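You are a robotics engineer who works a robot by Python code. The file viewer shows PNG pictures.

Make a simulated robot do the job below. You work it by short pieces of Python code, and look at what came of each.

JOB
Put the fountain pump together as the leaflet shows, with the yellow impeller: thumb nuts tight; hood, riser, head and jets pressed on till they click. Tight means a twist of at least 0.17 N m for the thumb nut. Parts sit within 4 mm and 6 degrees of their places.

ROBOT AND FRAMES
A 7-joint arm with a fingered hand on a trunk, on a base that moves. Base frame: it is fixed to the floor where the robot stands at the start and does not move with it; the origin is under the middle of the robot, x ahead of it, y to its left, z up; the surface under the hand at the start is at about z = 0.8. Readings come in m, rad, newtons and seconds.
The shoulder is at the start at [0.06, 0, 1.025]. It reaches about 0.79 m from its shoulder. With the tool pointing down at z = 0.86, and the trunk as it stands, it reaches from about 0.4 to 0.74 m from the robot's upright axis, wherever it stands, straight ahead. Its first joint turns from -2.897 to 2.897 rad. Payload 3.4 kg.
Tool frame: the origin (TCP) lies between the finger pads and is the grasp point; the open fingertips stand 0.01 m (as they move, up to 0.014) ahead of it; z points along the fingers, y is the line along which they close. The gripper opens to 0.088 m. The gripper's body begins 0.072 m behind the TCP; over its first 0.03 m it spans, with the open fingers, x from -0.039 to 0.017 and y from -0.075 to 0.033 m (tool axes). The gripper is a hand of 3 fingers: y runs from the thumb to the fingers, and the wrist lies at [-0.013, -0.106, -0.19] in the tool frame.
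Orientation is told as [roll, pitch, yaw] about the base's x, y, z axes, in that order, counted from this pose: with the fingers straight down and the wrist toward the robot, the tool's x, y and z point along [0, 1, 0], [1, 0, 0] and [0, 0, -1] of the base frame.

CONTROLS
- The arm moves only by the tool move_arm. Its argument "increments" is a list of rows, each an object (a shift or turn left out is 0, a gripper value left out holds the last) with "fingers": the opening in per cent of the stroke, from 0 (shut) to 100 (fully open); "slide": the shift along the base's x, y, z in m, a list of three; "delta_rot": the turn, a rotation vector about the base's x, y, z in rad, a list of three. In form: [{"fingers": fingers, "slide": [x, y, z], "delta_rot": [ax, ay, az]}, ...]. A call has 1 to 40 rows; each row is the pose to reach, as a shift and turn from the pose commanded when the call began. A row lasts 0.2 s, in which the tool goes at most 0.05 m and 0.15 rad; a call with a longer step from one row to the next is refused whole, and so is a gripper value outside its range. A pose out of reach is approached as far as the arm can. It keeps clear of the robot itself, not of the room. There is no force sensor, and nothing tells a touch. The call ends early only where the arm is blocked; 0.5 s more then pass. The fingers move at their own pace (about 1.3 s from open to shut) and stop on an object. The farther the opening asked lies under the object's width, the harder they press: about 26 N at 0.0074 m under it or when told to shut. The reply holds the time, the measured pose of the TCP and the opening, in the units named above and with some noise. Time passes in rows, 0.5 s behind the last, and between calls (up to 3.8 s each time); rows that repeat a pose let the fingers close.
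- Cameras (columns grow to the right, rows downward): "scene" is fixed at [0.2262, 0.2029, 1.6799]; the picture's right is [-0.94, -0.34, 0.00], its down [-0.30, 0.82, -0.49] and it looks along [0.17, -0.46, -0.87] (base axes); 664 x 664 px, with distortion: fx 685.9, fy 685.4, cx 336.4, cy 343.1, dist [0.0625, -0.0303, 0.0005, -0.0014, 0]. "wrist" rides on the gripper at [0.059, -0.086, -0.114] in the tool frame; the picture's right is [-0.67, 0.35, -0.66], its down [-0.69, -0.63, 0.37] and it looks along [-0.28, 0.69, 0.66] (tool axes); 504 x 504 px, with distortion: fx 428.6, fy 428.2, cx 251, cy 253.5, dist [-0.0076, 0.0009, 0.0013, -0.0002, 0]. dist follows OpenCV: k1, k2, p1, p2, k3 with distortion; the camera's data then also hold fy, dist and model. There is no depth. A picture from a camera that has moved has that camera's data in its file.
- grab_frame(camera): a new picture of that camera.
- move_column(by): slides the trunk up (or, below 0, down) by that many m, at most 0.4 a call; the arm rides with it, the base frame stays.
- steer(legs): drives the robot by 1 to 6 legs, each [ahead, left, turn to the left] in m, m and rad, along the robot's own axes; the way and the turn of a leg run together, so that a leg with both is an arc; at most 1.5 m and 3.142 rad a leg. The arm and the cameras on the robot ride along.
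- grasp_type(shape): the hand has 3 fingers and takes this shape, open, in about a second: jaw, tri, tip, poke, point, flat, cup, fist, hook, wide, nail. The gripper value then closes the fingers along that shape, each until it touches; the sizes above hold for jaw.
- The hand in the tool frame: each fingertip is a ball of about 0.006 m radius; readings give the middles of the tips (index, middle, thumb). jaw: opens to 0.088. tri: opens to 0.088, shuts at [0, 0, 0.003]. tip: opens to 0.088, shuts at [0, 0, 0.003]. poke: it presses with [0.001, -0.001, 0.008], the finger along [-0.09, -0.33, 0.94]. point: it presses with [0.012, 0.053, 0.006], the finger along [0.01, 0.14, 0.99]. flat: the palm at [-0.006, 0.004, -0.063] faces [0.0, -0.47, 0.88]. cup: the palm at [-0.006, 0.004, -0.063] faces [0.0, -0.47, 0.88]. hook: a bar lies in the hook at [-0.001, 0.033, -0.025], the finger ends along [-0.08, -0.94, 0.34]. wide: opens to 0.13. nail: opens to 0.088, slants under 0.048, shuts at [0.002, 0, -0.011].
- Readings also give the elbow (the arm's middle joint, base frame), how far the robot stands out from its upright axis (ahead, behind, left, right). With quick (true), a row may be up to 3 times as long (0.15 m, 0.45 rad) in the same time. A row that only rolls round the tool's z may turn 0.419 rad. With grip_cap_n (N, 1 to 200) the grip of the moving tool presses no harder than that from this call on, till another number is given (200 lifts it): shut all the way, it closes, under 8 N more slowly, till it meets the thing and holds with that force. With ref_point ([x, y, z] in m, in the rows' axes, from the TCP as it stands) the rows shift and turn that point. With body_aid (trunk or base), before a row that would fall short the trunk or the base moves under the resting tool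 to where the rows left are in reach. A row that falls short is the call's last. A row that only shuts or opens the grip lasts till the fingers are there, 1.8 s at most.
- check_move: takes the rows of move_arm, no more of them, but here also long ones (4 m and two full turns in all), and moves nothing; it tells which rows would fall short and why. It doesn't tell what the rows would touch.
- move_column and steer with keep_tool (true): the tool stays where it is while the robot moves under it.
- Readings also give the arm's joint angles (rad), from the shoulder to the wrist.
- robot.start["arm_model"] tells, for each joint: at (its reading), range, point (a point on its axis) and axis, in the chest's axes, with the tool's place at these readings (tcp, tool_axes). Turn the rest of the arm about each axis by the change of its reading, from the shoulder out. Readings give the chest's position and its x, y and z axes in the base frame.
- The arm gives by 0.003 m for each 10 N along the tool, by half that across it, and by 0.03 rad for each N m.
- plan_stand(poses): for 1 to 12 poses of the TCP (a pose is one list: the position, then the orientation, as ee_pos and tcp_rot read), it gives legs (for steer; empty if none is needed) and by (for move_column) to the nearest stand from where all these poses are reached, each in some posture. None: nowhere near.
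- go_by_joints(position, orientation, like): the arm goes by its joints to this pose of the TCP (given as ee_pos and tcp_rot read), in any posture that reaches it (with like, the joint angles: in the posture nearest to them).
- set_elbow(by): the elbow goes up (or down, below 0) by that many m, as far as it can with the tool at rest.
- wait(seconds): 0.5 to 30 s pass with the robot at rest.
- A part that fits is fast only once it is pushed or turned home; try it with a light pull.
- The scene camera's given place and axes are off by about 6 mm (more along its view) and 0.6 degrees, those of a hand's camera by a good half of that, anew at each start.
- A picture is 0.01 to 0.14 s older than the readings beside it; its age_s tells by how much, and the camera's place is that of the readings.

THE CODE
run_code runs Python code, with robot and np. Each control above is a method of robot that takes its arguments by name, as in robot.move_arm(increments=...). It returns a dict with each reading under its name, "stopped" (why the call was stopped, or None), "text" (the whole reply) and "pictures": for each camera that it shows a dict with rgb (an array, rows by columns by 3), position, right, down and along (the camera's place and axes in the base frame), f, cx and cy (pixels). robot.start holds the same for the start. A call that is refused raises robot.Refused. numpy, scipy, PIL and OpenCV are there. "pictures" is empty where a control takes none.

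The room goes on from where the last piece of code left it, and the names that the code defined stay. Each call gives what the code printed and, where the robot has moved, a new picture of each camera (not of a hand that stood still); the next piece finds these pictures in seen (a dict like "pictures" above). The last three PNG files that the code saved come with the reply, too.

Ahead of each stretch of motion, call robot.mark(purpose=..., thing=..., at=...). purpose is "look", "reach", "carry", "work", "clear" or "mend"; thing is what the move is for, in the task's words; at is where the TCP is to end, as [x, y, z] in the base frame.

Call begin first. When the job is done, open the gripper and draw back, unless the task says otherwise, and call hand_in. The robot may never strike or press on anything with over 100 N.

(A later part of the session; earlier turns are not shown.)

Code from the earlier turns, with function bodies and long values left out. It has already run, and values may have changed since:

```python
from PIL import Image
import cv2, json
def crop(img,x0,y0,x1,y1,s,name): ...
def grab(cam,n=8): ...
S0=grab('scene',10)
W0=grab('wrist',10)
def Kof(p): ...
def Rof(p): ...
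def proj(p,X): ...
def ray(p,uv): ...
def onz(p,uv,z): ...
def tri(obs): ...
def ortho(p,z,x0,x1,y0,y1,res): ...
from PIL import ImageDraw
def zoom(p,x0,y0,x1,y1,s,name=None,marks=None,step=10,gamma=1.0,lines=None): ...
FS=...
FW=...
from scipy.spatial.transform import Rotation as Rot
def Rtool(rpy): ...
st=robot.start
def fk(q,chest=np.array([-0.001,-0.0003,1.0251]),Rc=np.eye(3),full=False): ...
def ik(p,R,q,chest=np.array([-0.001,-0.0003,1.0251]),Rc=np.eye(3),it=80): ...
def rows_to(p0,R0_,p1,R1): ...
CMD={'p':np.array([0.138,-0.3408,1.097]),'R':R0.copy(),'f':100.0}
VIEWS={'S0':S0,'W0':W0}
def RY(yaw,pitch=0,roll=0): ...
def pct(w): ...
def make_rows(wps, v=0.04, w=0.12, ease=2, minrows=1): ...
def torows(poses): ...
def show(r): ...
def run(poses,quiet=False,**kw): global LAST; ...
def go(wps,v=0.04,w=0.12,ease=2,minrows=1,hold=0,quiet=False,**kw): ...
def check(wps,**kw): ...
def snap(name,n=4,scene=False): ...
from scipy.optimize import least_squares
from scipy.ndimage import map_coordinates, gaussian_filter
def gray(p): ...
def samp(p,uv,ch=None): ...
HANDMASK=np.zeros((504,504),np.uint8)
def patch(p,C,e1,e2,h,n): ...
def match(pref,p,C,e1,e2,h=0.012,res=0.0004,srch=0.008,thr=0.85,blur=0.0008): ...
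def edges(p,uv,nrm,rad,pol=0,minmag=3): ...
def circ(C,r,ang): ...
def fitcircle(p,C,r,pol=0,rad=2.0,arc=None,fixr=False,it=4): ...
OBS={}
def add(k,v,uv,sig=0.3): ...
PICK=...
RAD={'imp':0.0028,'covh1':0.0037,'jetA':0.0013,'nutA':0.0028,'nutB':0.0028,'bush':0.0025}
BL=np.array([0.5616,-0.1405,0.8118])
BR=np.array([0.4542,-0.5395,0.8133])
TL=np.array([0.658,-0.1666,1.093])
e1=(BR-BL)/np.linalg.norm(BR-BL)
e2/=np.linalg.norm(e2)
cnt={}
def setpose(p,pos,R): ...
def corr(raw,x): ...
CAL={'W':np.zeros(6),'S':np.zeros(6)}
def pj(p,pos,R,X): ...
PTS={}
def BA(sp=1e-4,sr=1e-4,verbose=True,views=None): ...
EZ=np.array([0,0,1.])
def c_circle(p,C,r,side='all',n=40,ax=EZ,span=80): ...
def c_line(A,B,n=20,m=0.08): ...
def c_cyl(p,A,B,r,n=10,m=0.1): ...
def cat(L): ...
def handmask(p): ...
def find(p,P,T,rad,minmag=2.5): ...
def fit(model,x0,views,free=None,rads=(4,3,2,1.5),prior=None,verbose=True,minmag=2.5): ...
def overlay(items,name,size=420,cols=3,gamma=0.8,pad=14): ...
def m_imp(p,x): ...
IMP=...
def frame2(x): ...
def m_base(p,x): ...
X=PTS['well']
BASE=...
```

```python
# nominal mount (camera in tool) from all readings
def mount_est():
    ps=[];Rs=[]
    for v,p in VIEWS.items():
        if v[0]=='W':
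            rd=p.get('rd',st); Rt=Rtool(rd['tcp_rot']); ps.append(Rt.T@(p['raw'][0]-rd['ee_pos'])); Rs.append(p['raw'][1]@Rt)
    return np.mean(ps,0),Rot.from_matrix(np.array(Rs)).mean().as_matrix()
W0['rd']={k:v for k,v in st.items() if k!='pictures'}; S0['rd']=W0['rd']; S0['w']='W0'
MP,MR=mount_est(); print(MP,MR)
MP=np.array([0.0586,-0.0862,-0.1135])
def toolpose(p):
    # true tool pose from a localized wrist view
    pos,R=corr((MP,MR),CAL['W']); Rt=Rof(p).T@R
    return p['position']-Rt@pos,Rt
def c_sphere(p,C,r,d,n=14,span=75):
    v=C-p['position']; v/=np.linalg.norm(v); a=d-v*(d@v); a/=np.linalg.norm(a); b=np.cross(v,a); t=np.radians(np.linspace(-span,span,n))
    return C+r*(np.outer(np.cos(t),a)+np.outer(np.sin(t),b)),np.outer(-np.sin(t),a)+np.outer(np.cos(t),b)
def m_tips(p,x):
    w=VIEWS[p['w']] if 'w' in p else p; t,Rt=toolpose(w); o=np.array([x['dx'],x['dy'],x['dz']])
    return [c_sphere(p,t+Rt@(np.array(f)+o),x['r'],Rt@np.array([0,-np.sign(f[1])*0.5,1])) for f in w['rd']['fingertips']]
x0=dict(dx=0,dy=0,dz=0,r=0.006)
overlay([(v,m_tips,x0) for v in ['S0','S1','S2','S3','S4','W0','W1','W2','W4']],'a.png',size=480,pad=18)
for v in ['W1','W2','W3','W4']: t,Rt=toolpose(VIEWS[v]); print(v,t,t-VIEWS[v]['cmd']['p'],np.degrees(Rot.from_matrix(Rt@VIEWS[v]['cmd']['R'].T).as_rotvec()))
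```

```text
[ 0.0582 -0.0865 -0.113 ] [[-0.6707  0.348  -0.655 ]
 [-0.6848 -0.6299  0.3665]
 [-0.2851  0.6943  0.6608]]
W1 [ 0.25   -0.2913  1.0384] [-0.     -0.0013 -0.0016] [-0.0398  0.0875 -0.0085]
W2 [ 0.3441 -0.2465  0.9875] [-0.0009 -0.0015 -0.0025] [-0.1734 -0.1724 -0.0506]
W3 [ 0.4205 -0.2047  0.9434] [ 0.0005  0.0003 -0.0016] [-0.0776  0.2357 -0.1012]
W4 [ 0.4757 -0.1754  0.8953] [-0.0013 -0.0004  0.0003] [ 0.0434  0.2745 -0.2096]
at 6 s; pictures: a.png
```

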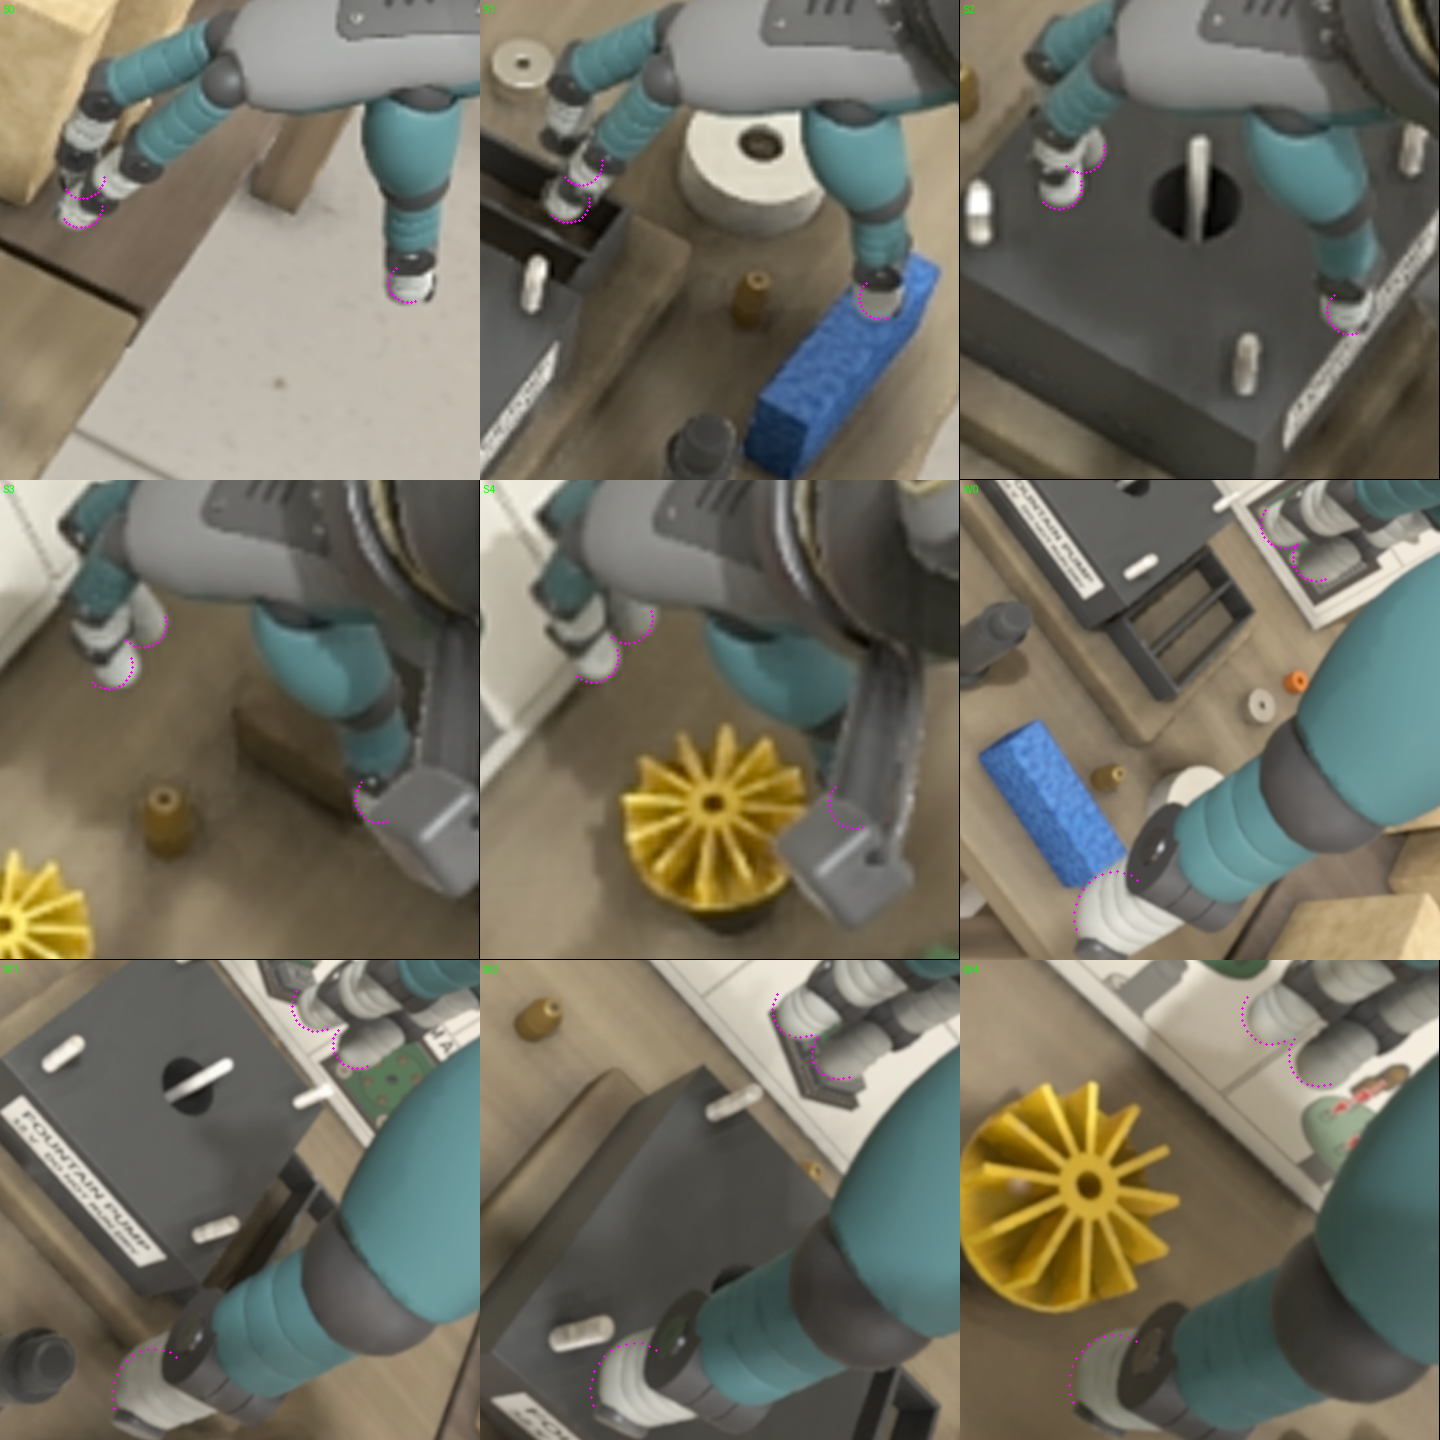

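```python
LK=[k for k in PTS if k[0]=='L']
Xs=np.array([PTS[k] for k in LK]); cen=Xs.mean(0); nL=np.linalg.svd(Xs-cen)[2][2]; print('leaflet plane rms',np.std((Xs-cen)@nL),nL,cen)
e1=np.cross(nL,EZ); e1/=np.linalg.norm(e1); e1*=-np.sign(e1[1]); e2=np.cross(nL,e1); e2*=np.sign(e2[2])
REFS=['W0','W1','W2','W3','W4']
def leafpts(p,maxn=90):
    out=[]
    cand=[]
    for a in np.arange(-0.22,0.22,0.011):
        for b in np.arange(-0.15,0.17,0.011):
            C=cen+a*e1+b*e2
            if C[2]<0.818 or not(0.012<(C-LBL)@e1<0.405): continue
            if patch(p,C,e1,e2,0.015,3) is not None: cand.append(C)
    rng=np.random.default_rng(0); rng.shuffle(cand)
    for C in cand:
        for ref in sorted(REFS,key=lambda v:np.linalg.norm(VIEWS[v]['position']-C))+['S0']:
            if patch(VIEWS[ref],C,e1,e2,0.010,5) is not None: break
        else: continue
        uv=match(VIEWS[ref],p,C,e1,e2,h=0.010,srch=0.004,thr=0.93,blur=0.0008 if ref!='S0' else 0.0014)
        if uv is not None: out.append((C,uv,0.2 if ref!='S0' else 0.5))
        if len(out)>=maxn: break
    return out
LBL=PTS['leafBL'].copy()
def localize(v,statics=(),leaf=True,sp=7e-4,sr=1.5e-3,verbose=True,rads=(4,2.5,1.5)):
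    p=VIEWS[v]
    if 'raw' not in p: p['raw']=(np.array(p['position']),Rof(p))
    pr=corr(p['raw'],CAL['W']); setpose(p,*pr); x=np.zeros(6)
    Lp=leafpts(p) if leaf else []
    if Lp: XL=np.array([a[0] for a in Lp]); UL=np.array([a[1] for a in Lp]); SL=np.array([a[2] for a in Lp])
    for rad in ([None] if Lp else [])+list(rads):
        E=None
        if rad and statics:
            P,T=cat([c for m,xx in statics for c in m(p,xx)]); e,nr,ok=find(p,P,T,rad); E=(P[ok],e[ok],nr[ok])
        def f(y):
            pos,R=corr(pr,y); o=[y/np.r_[[sp]*3,[sr]*3]]; r=[]
            if Lp: r.append(((pj(p,pos,R,XL)-UL)/SL[:,None]).ravel())
            if E: r.append(((pj(p,pos,R,E[0])-E[1])*E[2]).sum(1)/0.6)
            r=np.concatenate(r) if r else np.zeros(0)
            return np.r_[o[0],np.sign(r)*np.sqrt(np.log1p(r*r))]
        s=least_squares(f,x,x_scale=1e-3); x=s.x; setpose(p,*corr(pr,x))
    t,Rt=toolpose(p)
    if verbose:
        sd=np.sqrt(np.diag(np.linalg.inv(s.jac.T@s.jac)))
        print(v,'leaf',len(Lp),'edges',0 if not E else len(E[0]),'med',np.round(np.median(np.abs(s.fun[6:])),2) if len(s.fun)>6 else None,'corr',np.round(x*1000,1),'sd',np.round(sd[:3]*1000,2),'tool',t,'tool-cmd mm',np.round(1000*(t-p['cmd']['p']),1),'deg',np.round(np.degrees(Rot.from_matrix(Rt@p['cmd']['R'].T).as_rotvec()),2))
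    return t,Rt
_snap=snap
def snap(name,n=4,scene=True):
    p=_snap(name,n,scene)
    for v in ['W'+name]+(['S'+name] if scene else []):
        q=VIEWS[v]; q['raw']=(np.array(q['position']),Rof(q)); setpose(q,*corr(q['raw'],CAL[v[0]]))
    return p
R=RY(-15); g=np.array([IMP['x'],IMP['y'],0.8475])+R@np.array([0.0015,-0.0004,0])+[0.0008,0.0005,0]
go([((g[0],g[1],0.868),R,70),(g,R,68)],v=0.02); snap('5')
localize('W5',[(m_imp,IMP)])
overlay([(v,m_imp,IMP) for v in ['W5','S5']]+[('W5',m_tips,x0)],'a.png',size=500,pad=50)
```

```text
leaflet plane rms 0.00011425771772231963 [ 0.9088 -0.2381 -0.3426] [ 0.5745 -0.2961  0.9339]
t 7.7 ee [0.4829, -0.1691, 0.8474] rot [  0.    0.2 -15.2] w 0.0604 cmd [ 0.4836 -0.1704  0.8475] stopped None q [-0.021, 0.433, -0.518, 2.061, 1.433, 0.283, -1.454]
W5 leaf 7 edges 95 med 0.26 corr [ 0.   0.9 -0.8  0.5 -1.3 -1.8] sd [0.17 0.2  0.1 ] tool [ 0.483  -0.1694  0.8478] tool-cmd mm [-0.6  1.1  0.3] deg [-0.    0.21 -0.3 ]
at 8 s; pictures: scene, wrist, a.png
```

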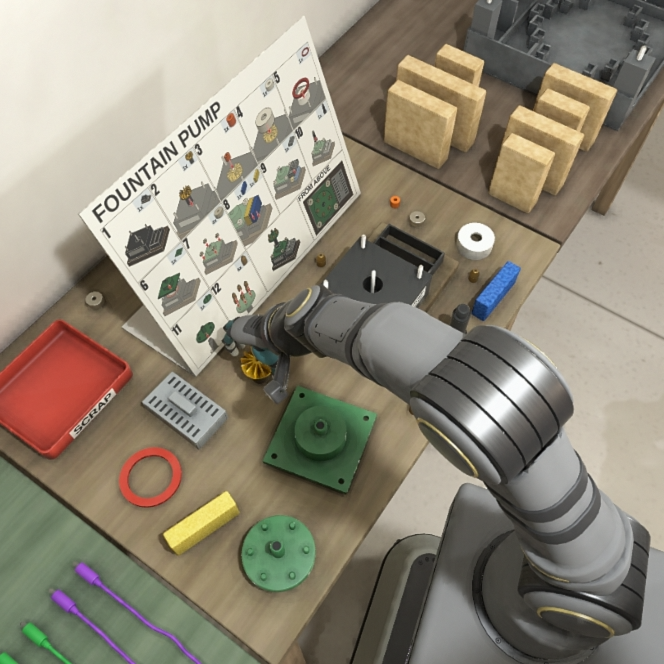

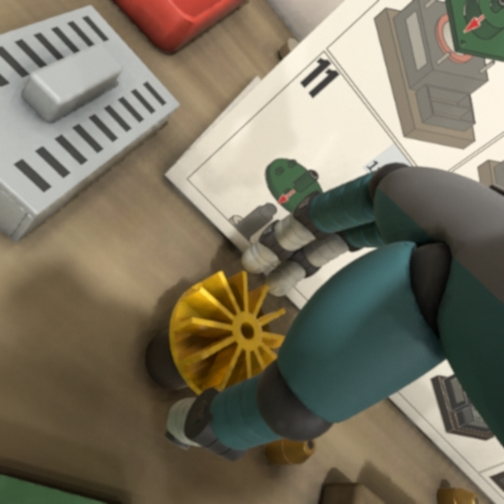

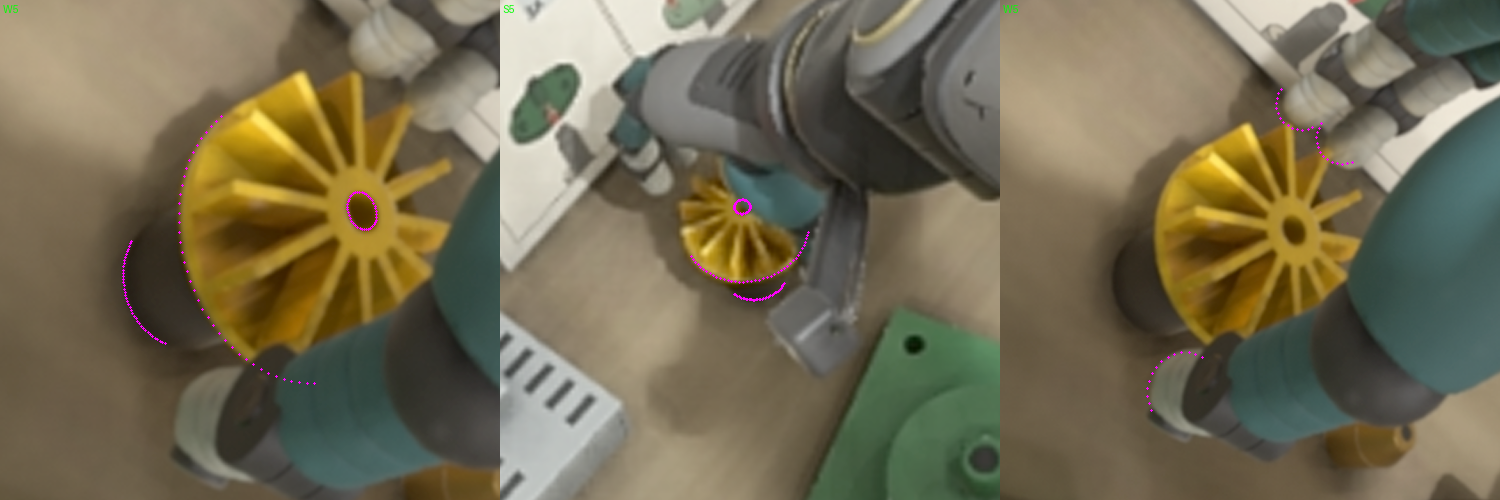

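```python
def grip(cap,f=0,dp=(0,0,0),extra=0):
    poses=[]
    if np.any(dp): poses.append((CMD['p']+np.array(dp),CMD['R'],CMD['f']))
    p=CMD['p']+np.array(dp)
    poses+=[(p,CMD['R'],f)]*(1+extra)
    r=run(poses,grip_cap_n=cap); print('tips',r['fingertips']); return r
grip(12,dp=(0.0003,-0.0012,0)); snap('6')
localize('W6',[])
def axis_of(x): a=np.array([x.get('tx',0),x.get('ty',0),1.]); return a/np.linalg.norm(a)
def m_imp_h(p,x):
    c=np.array([x['x'],x['y'],x['z']]); a=axis_of(x)
    return [c_circle(p,c,IMP['rb'],ax=a),c_circle(p,c+a*(IMP['zd']-IMP['zt']),IMP['rd'],'near',ax=a,span=70),c_circle(p,c+a*(IMP['z0']-IMP['zt']),IMP['rm'],'near',ax=a,span=60)]
h=fit(m_imp_h,dict(x=IMP['x'],y=IMP['y'],z=IMP['zt'],tx=0,ty=0),['W6','S6'],rads=(7,4,2,1.5))
overlay([(v,m_imp_h,h) for v in ['W6','S6']],'a.png',size=600,pad=50)
```

```text
t 9.4 ee [0.4839, -0.1709, 0.8465] rot [  0.    0.2 -15.2] w 0.0383 cmd [ 0.4839 -0.1716  0.8475] stopped None q [-0.019, 0.435, -0.52, 2.058, 1.428, 0.288, -1.449]
tips [[0.0058, 0.0236, 0.0029], [-0.0086, 0.0244, 0.0026], [0.0006, -0.0269, 0.0017]]
W6 leaf 8 edges 0 med 0.4 corr [-1.3  0.4 -0.4 -0.1  2.1 -1.5] sd [0.26 0.29 0.22] tool [ 0.4837 -0.1707  0.8479] tool-cmd mm [-0.3  0.9  0.4] deg [ 0.07  0.26 -0.24]
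{'x': (0.4835, 0.0001), 'y': (-0.1732, 0.0001), 'z': (0.8508, 0.0002), 'tx': (0.0109, 0.0016), 'ty': (-0.0088, 0.0012)} n 191 med 0.2
at 9 s; pictures: scene, wrist, a.png
```

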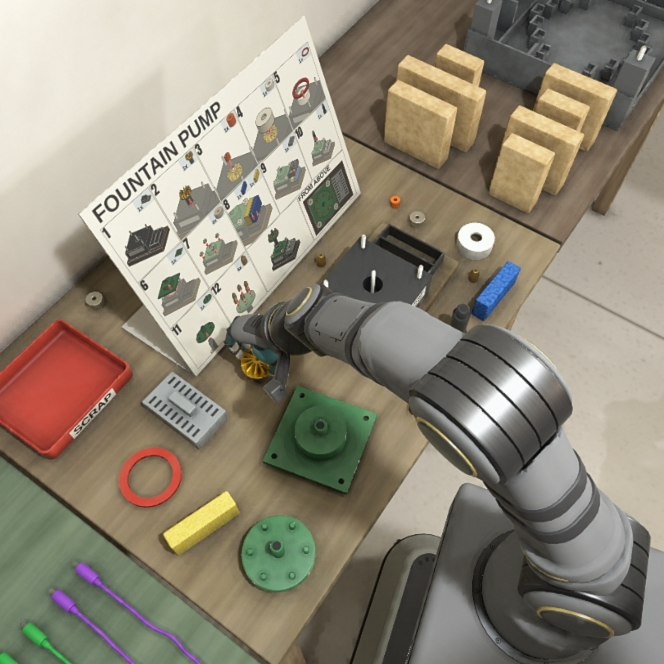

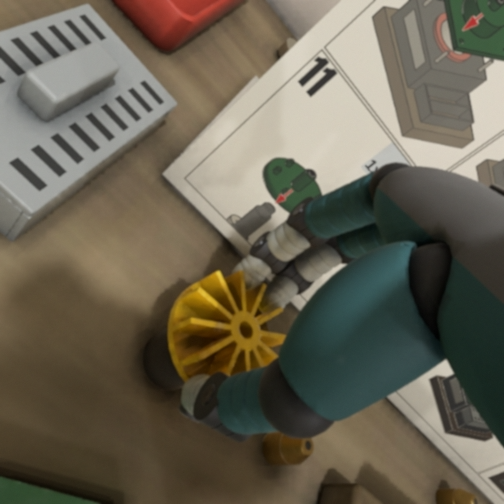

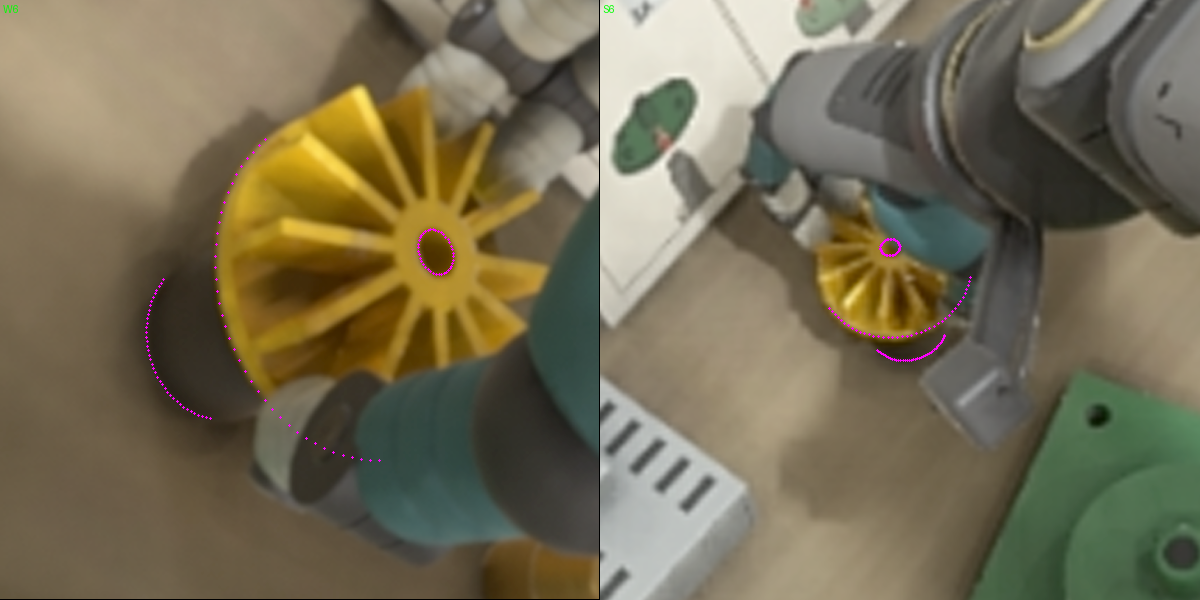

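```python
def intool(v,x):
    t,Rt=toolpose(VIEWS[v]); return Rt.T@(np.array([x['x'],x['y'],x['z']])-t),Rt.T@axis_of(x)
def fromtool(v,ca):
    t,Rt=toolpose(VIEWS[v]); c=t+Rt@ca[0]; a=Rt@ca[1]; return dict(x=c[0],y=c[1],z=c[2],tx=a[0]/a[2],ty=a[1]/a[2])
CA=intool('W6',h); print(CA)
SH=np.array([BASE['x'],BASE['y'],0])
tg=SH+EZ*(0.912+0.0505)-R@CA[0]
robot.mark(purpose='carry',thing='yellow impeller',at=[float(tg[0]),float(tg[1]),0.889])
p=CMD['p']
go([(p+[-0.002,0,0.06],R),((0.45,-0.21,0.965),R),((tg[0]+0.01,tg[1]+0.015,0.975),R),(tg,R)],v=0.035)
snap('7')
def m_base_vis(p,x):
    F=frame2(x); h=x['h']; z=x['z']; s=x['s']
    cs=[F(h,h,z),F(h,-h,z),F(-h,-h,z),F(-h,h,z)]
    L=[c_line(cs[i],cs[(i+1)%4],20) for i in range(4)]
    for a,b in[(1,1),(1,-1),(-1,-1),(-1,1)]:
        L+=[c_cyl(p,F(a*s,b*s,z),F(a*s,b*s,x['zu']-0.003),x['ru']),c_circle(p,F(a*s,b*s,z),x['ru'],'near',6,span=50)]
    return L
localize('W7',[(m_base,BASE)])
h=fit(m_imp_h,fromtool('W7',CA),['W7','S7'],rads=(5,3,2,1.5)); print(intool('W7',h))
c=np.array([h['x'],h['y'],h['z']]); print('top err',c[:2]-SH[:2],'bottom',c-0.0505*axis_of(h)-SH)
overlay([(v,m_imp_h,h) for v in ['W7','S7']]+[(v,m_base,BASE) for v in ['W7','S7']],'a.png',size=600,cols=2,pad=30)
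```

```text
(array([-0.0024,  0.0005, -0.0029]), array([-0.0056,  0.0081, -1.    ]))
t 12.1 ee [0.3722, -0.328, 0.9602] rot [  0.2  -0.1 -15.1] w 0.0371 cmd [ 0.3704 -0.3278  0.9596] stopped None q [0.154, 0.328, -0.951, 1.876, 1.033, 0.827, -1.395]
W7 leaf 90 edges 125 med 0.46 corr [ 0.1 -0.2 -0.5 -0.7 -0.6  0.2] sd [0.15 0.17 0.08] tool [ 0.3715 -0.3274  0.9602] tool-cmd mm [1.1 0.5 0.7] deg [ 0.08  0.01 -0.06]
{'x': (0.3705, 0.0001), 'y': (-0.3298, 0.0001), 'z': (0.9631, 0.0001), 'tx': (0.0092, 0.002), 'ty': (0.0071, 0.0012)} n 207 med 0.14
(array([-0.0026, -0.0003, -0.0028]), array([ 0.0105,  0.0065, -0.9999]))
top err [0.0003 0.0005] bottom [-0.0002  0.0001  0.9126]
at 12 s; pictures: scene, wrist, a.png
```

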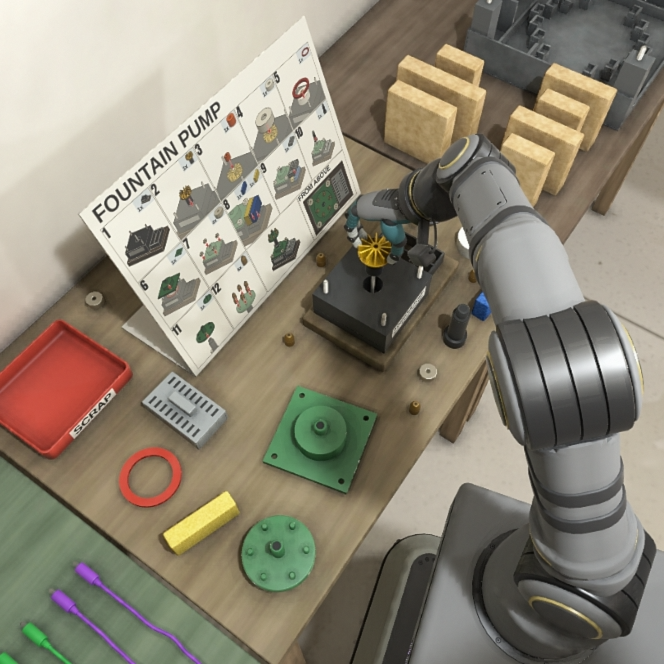

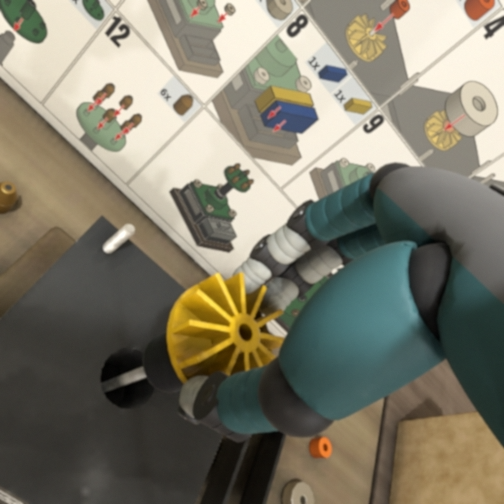

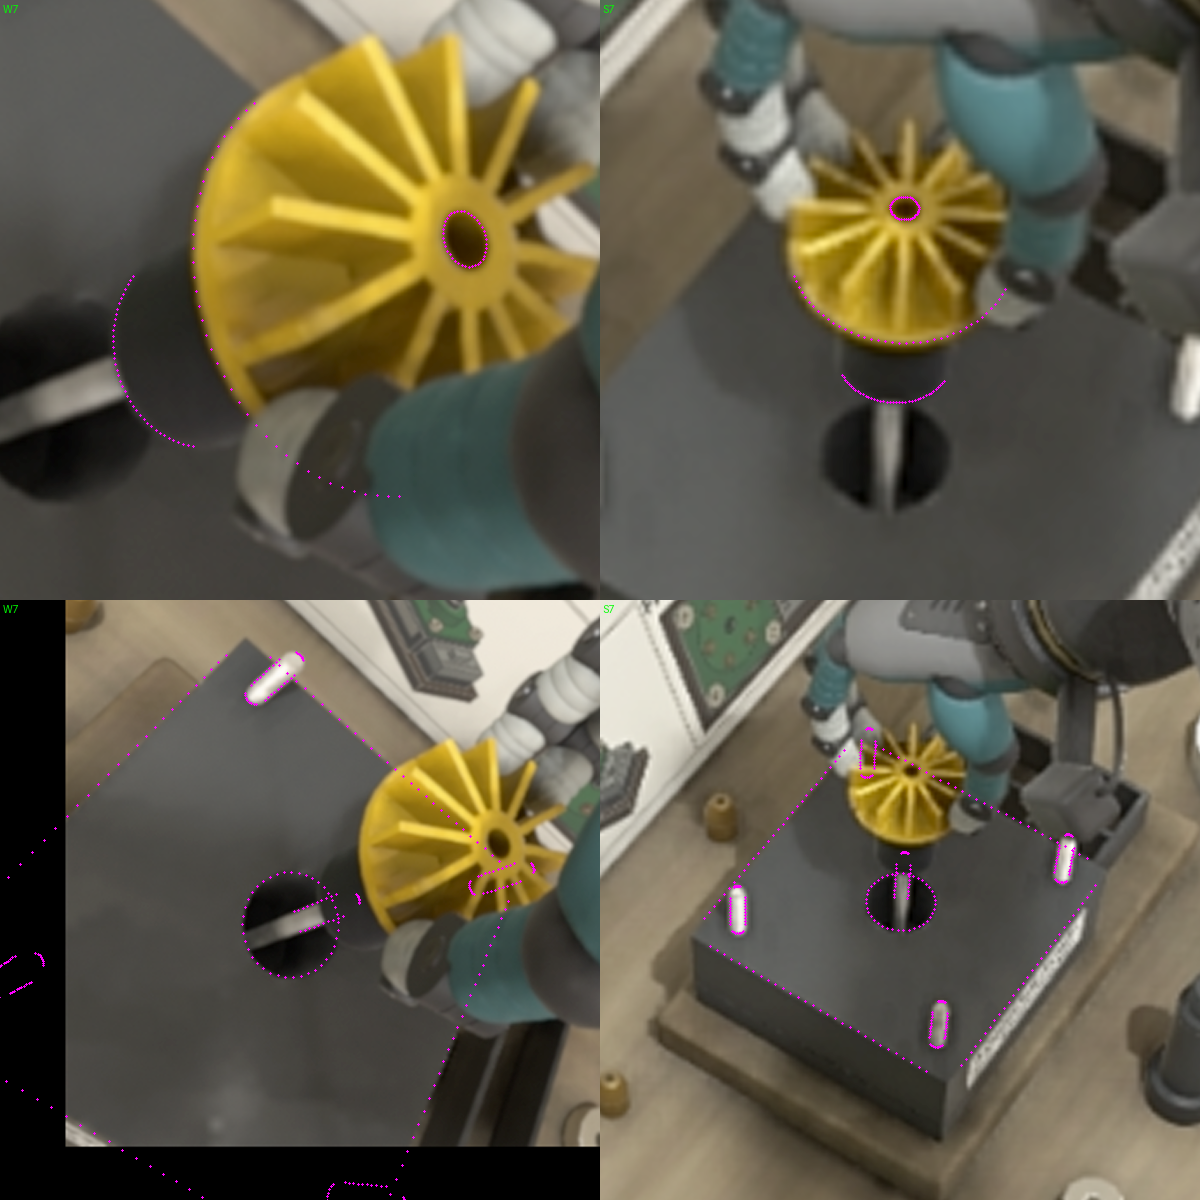

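```python
CA=intool('W7',h); REFS.append('W7')
go([(CMD['p']+[0.0002,-0.0001,-0.022],R)],v=0.006)
snap('8'); localize('W8',[(m_base,BASE)])
h=fit(m_imp_h,fromtool('W8',CA),['W8','S8'],rads=(5,3,2,1.5)); print(intool('W8',h))
c=np.array([h['x'],h['y'],h['z']]); print('top err',c[:2]-SH[:2],'bottom',c-0.0505*axis_of(h)-SH)
overlay([(v,m_imp_h,h) for v in ['W8','S8']],'a.png',size=600,cols=2,pad=30)
```

```text
t 14.4 ee [0.3703, -0.3277, 0.9371] rot [  0.1  -0.2 -15.2] w 0.0371 cmd [ 0.3706 -0.3279  0.9376] stopped None q [0.194, 0.358, -0.909, 1.916, 1.11, 0.794, -1.478]
W8 leaf 90 edges 123 med 0.35 corr [-0.5 -0.5  0.  -1.1 -1.1 -1. ] sd [0.14 0.15 0.08] tool [ 0.3697 -0.3271  0.9381] tool-cmd mm [-0.8  0.8  0.6] deg [-0.05 -0.1  -0.13]
{'x': (0.3693, 0.0001), 'y': (-0.3299, 0.0001), 'z': (0.9407, 0.0002), 'tx': (-0.0035, 0.0013), 'ty': (-0.002, 0.0013)} n 208 med 0.16
(array([-0.0028,  0.0002, -0.0026]), array([-0.0032, -0.0008, -1.    ]))
top err [-0.001   0.0004] bottom [-0.0008  0.0005  0.8902]
at 14 s; pictures: scene, wrist, a.png
```

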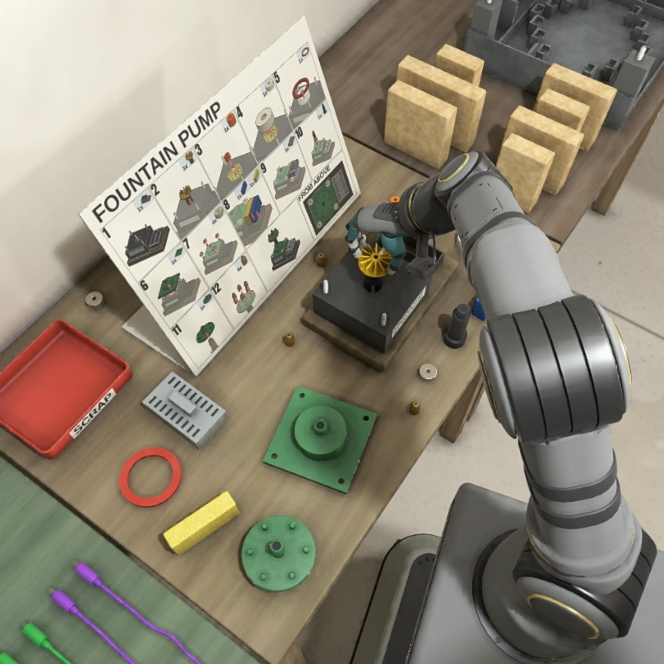

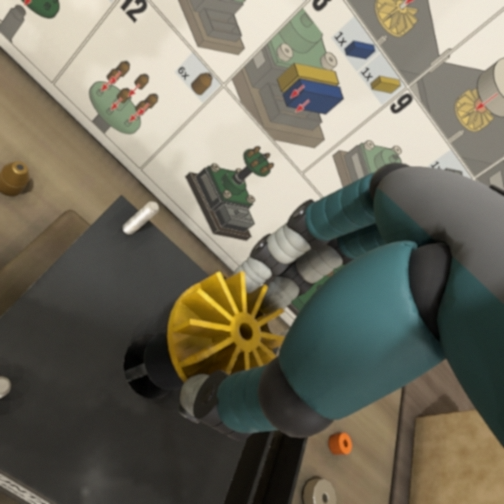

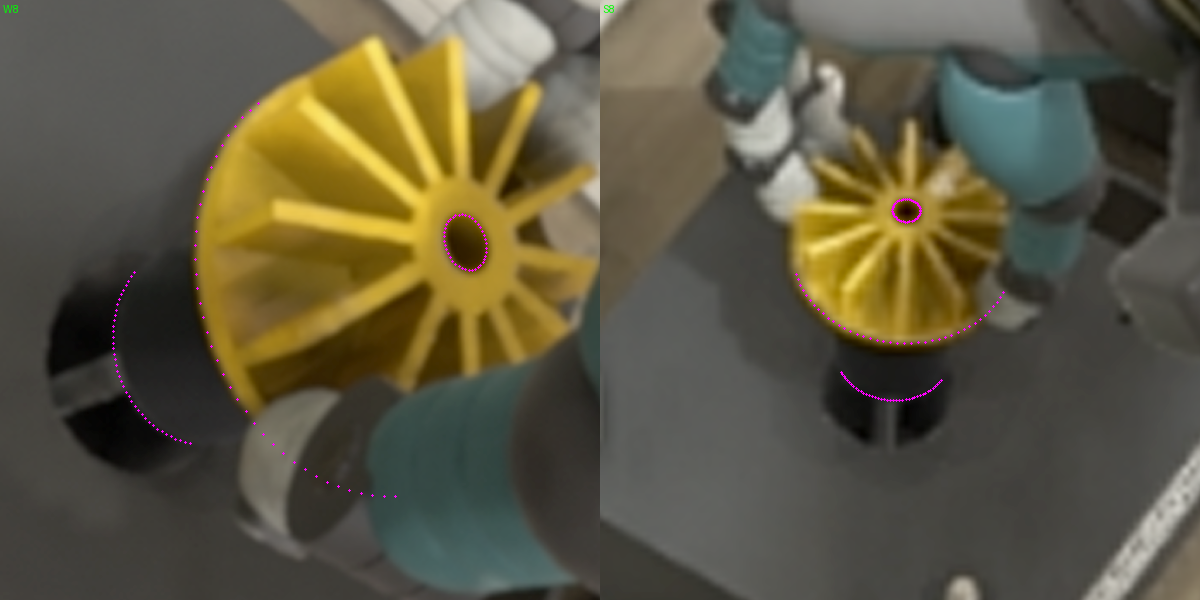

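```python
CA=intool('W8',h); REFS.append('W8')
t=CMD['p'].copy(); t+= [0.0006,-0.0004,0]; t[2]=0.8885
go([(t,R)],v=0.012)
snap('9'); localize('W9',[(m_base_vis,BASE)])
def m_imp_s(p,x): return m_imp_h(p,x)[1:2]+[c_circle(p,np.array([x['x'],x['y'],x['z']]),0.0067,ax=axis_of(x))][:0]
h=fit(m_imp_s,fromtool('W9',CA),['W9','S9'],free=['x','y','z'],rads=(5,3,2,1.5)); print(intool('W9',h))
overlay([(v,m_imp_h,h) for v in ['W9','S9']],'a.png',size=600,cols=2,pad=30)
```

```text
t 16.2 ee [0.3725, -0.3283, 0.8883] rot [  0.1  -0.1 -15.2] w 0.0366 cmd [ 0.3712 -0.3283  0.8885] stopped None q [0.288, 0.463, -0.805, 1.957, 1.295, 0.747, -1.662]
W9 leaf 53 edges 77 med 0.5 corr [ 0.4  0.8  0.1 -1.5 -0.7 -0.7] sd [0.14 0.11 0.09] tool [ 0.3703 -0.3279  0.8888] tool-cmd mm [-0.9  0.4  0.3] deg [-0.01 -0.04 -0.19]
{'x': (0.3693, 0.0002), 'y': (-0.3304, 0.0002), 'z': (0.8923, 0.0005)} n 66 med 0.17
(array([-0.0027, -0.0003, -0.0035]), array([-0.0032, -0.0008, -1.    ]))
at 16 s; pictures: scene, wrist, a.png
```

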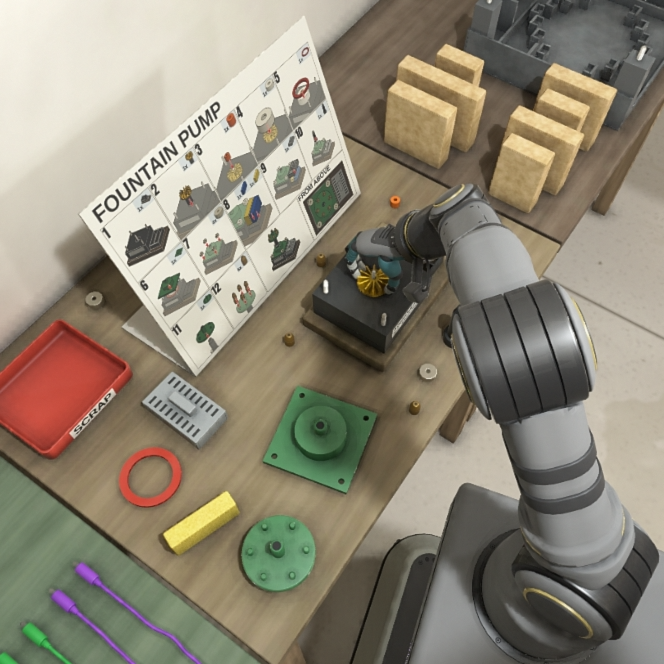

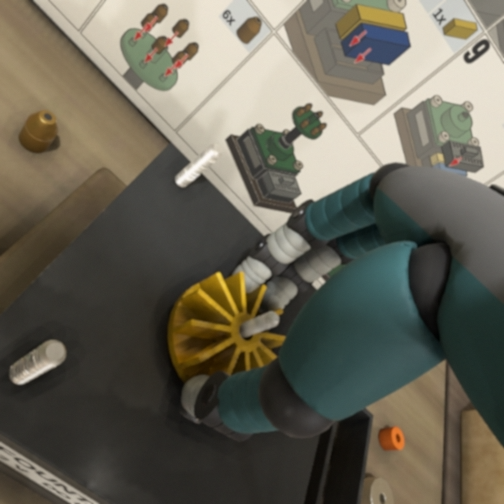

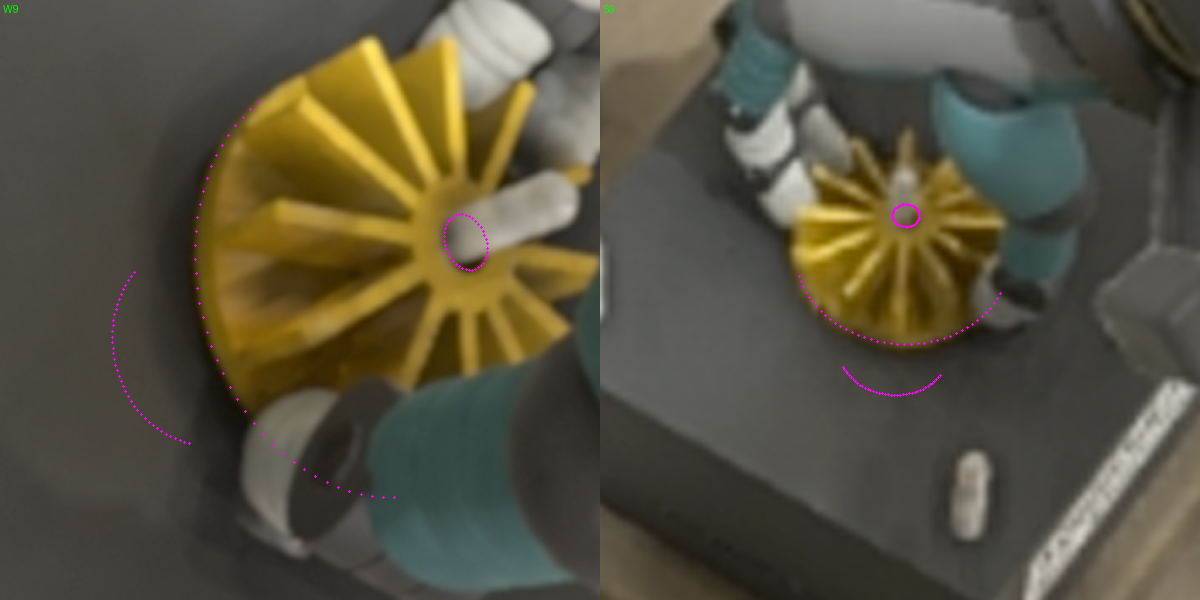

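```python
REFS.append('W9')
B=PTS['bush']; Rb=RY(-50)
p=CMD['p'].copy()
wp=[(p+[0,0,0.05],R,62),((0.372,-0.40,0.955),RY(-28),52),((0.382,-0.46,0.925),RY(-40),45)]
check(wp+[((B[0],B[1],0.85),Rb),((B[0],B[1],0.811),Rb)])
robot.mark(purpose='clear',thing='yellow impeller',at=[float(p[0]),float(p[1]),0.94])
run([(p,R,64)])
robot.mark(purpose='reach',thing='orange bush',at=[float(B[0]),float(B[1]),0.812])
go(wp); snap('10')
go([((B[0]-0.001,B[1]+0.002,0.85),Rb,36)]); snap('11')
localize('W10'); localize('W11')
zoom(VIEWS['W10'],0,0,504,504,2.5,'a.png',step=20);zoom(VIEWS['W11'],0,0,504,504,2.5,'b.png',step=20); zoom(VIEWS['S11'],300,170,500,370,5,'c.png')
```

```text
every row is in reach
fingertips at the last pose, as now bent (base frame): [[0.42, -0.559, 0.807], [0.41, -0.568, 0.808], [0.384, -0.523, 0.808]]
t 17.4 ee [0.372, -0.3283, 0.888] rot [  0.1   0.  -15.2] w 0.0577 cmd [ 0.3712 -0.3283  0.8885] stopped None q [0.29, 0.463, -0.805, 1.958, 1.295, 0.747, -1.662]
t 19.7 ee [0.3804, -0.4604, 0.9241] rot [  0.1   0.2 -40. ] w 0.0395 cmd [ 0.382 -0.46   0.925] stopped None q [0.442, 0.766, -0.895, 1.459, 1.206, 0.792, -1.051]
t 21.1 ee [0.3997, -0.543, 0.8504] rot [ -0.2   0.  -50. ] w 0.0315 cmd [ 0.4002 -0.5422  0.85  ] stopped None q [0.663, 1.182, -0.876, 0.967, 1.267, 0.759, -0.745]
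W10 leaf 26 edges 0 med 0.74 corr [-1.1 -0.5 -2.3 -0.3  0.6  1.2] sd [0.32 0.34 0.3 ] tool [ 0.3802 -0.4601  0.9252] tool-cmd mm [-1.8 -0.1  0.2] deg [0.16 0.11 0.13]
W11 leaf 0 edges 0 med None corr [0. 0. 0. 0. 0. 0.] sd [0.7 0.7 0.7] tool [ 0.3988 -0.5438  0.8514] tool-cmd mm [-1.4 -1.5  1.4] deg [-0.08  0.22 -0.  ]
at 21 s; pictures: scene, wrist, a.png, b.png, c.png
```

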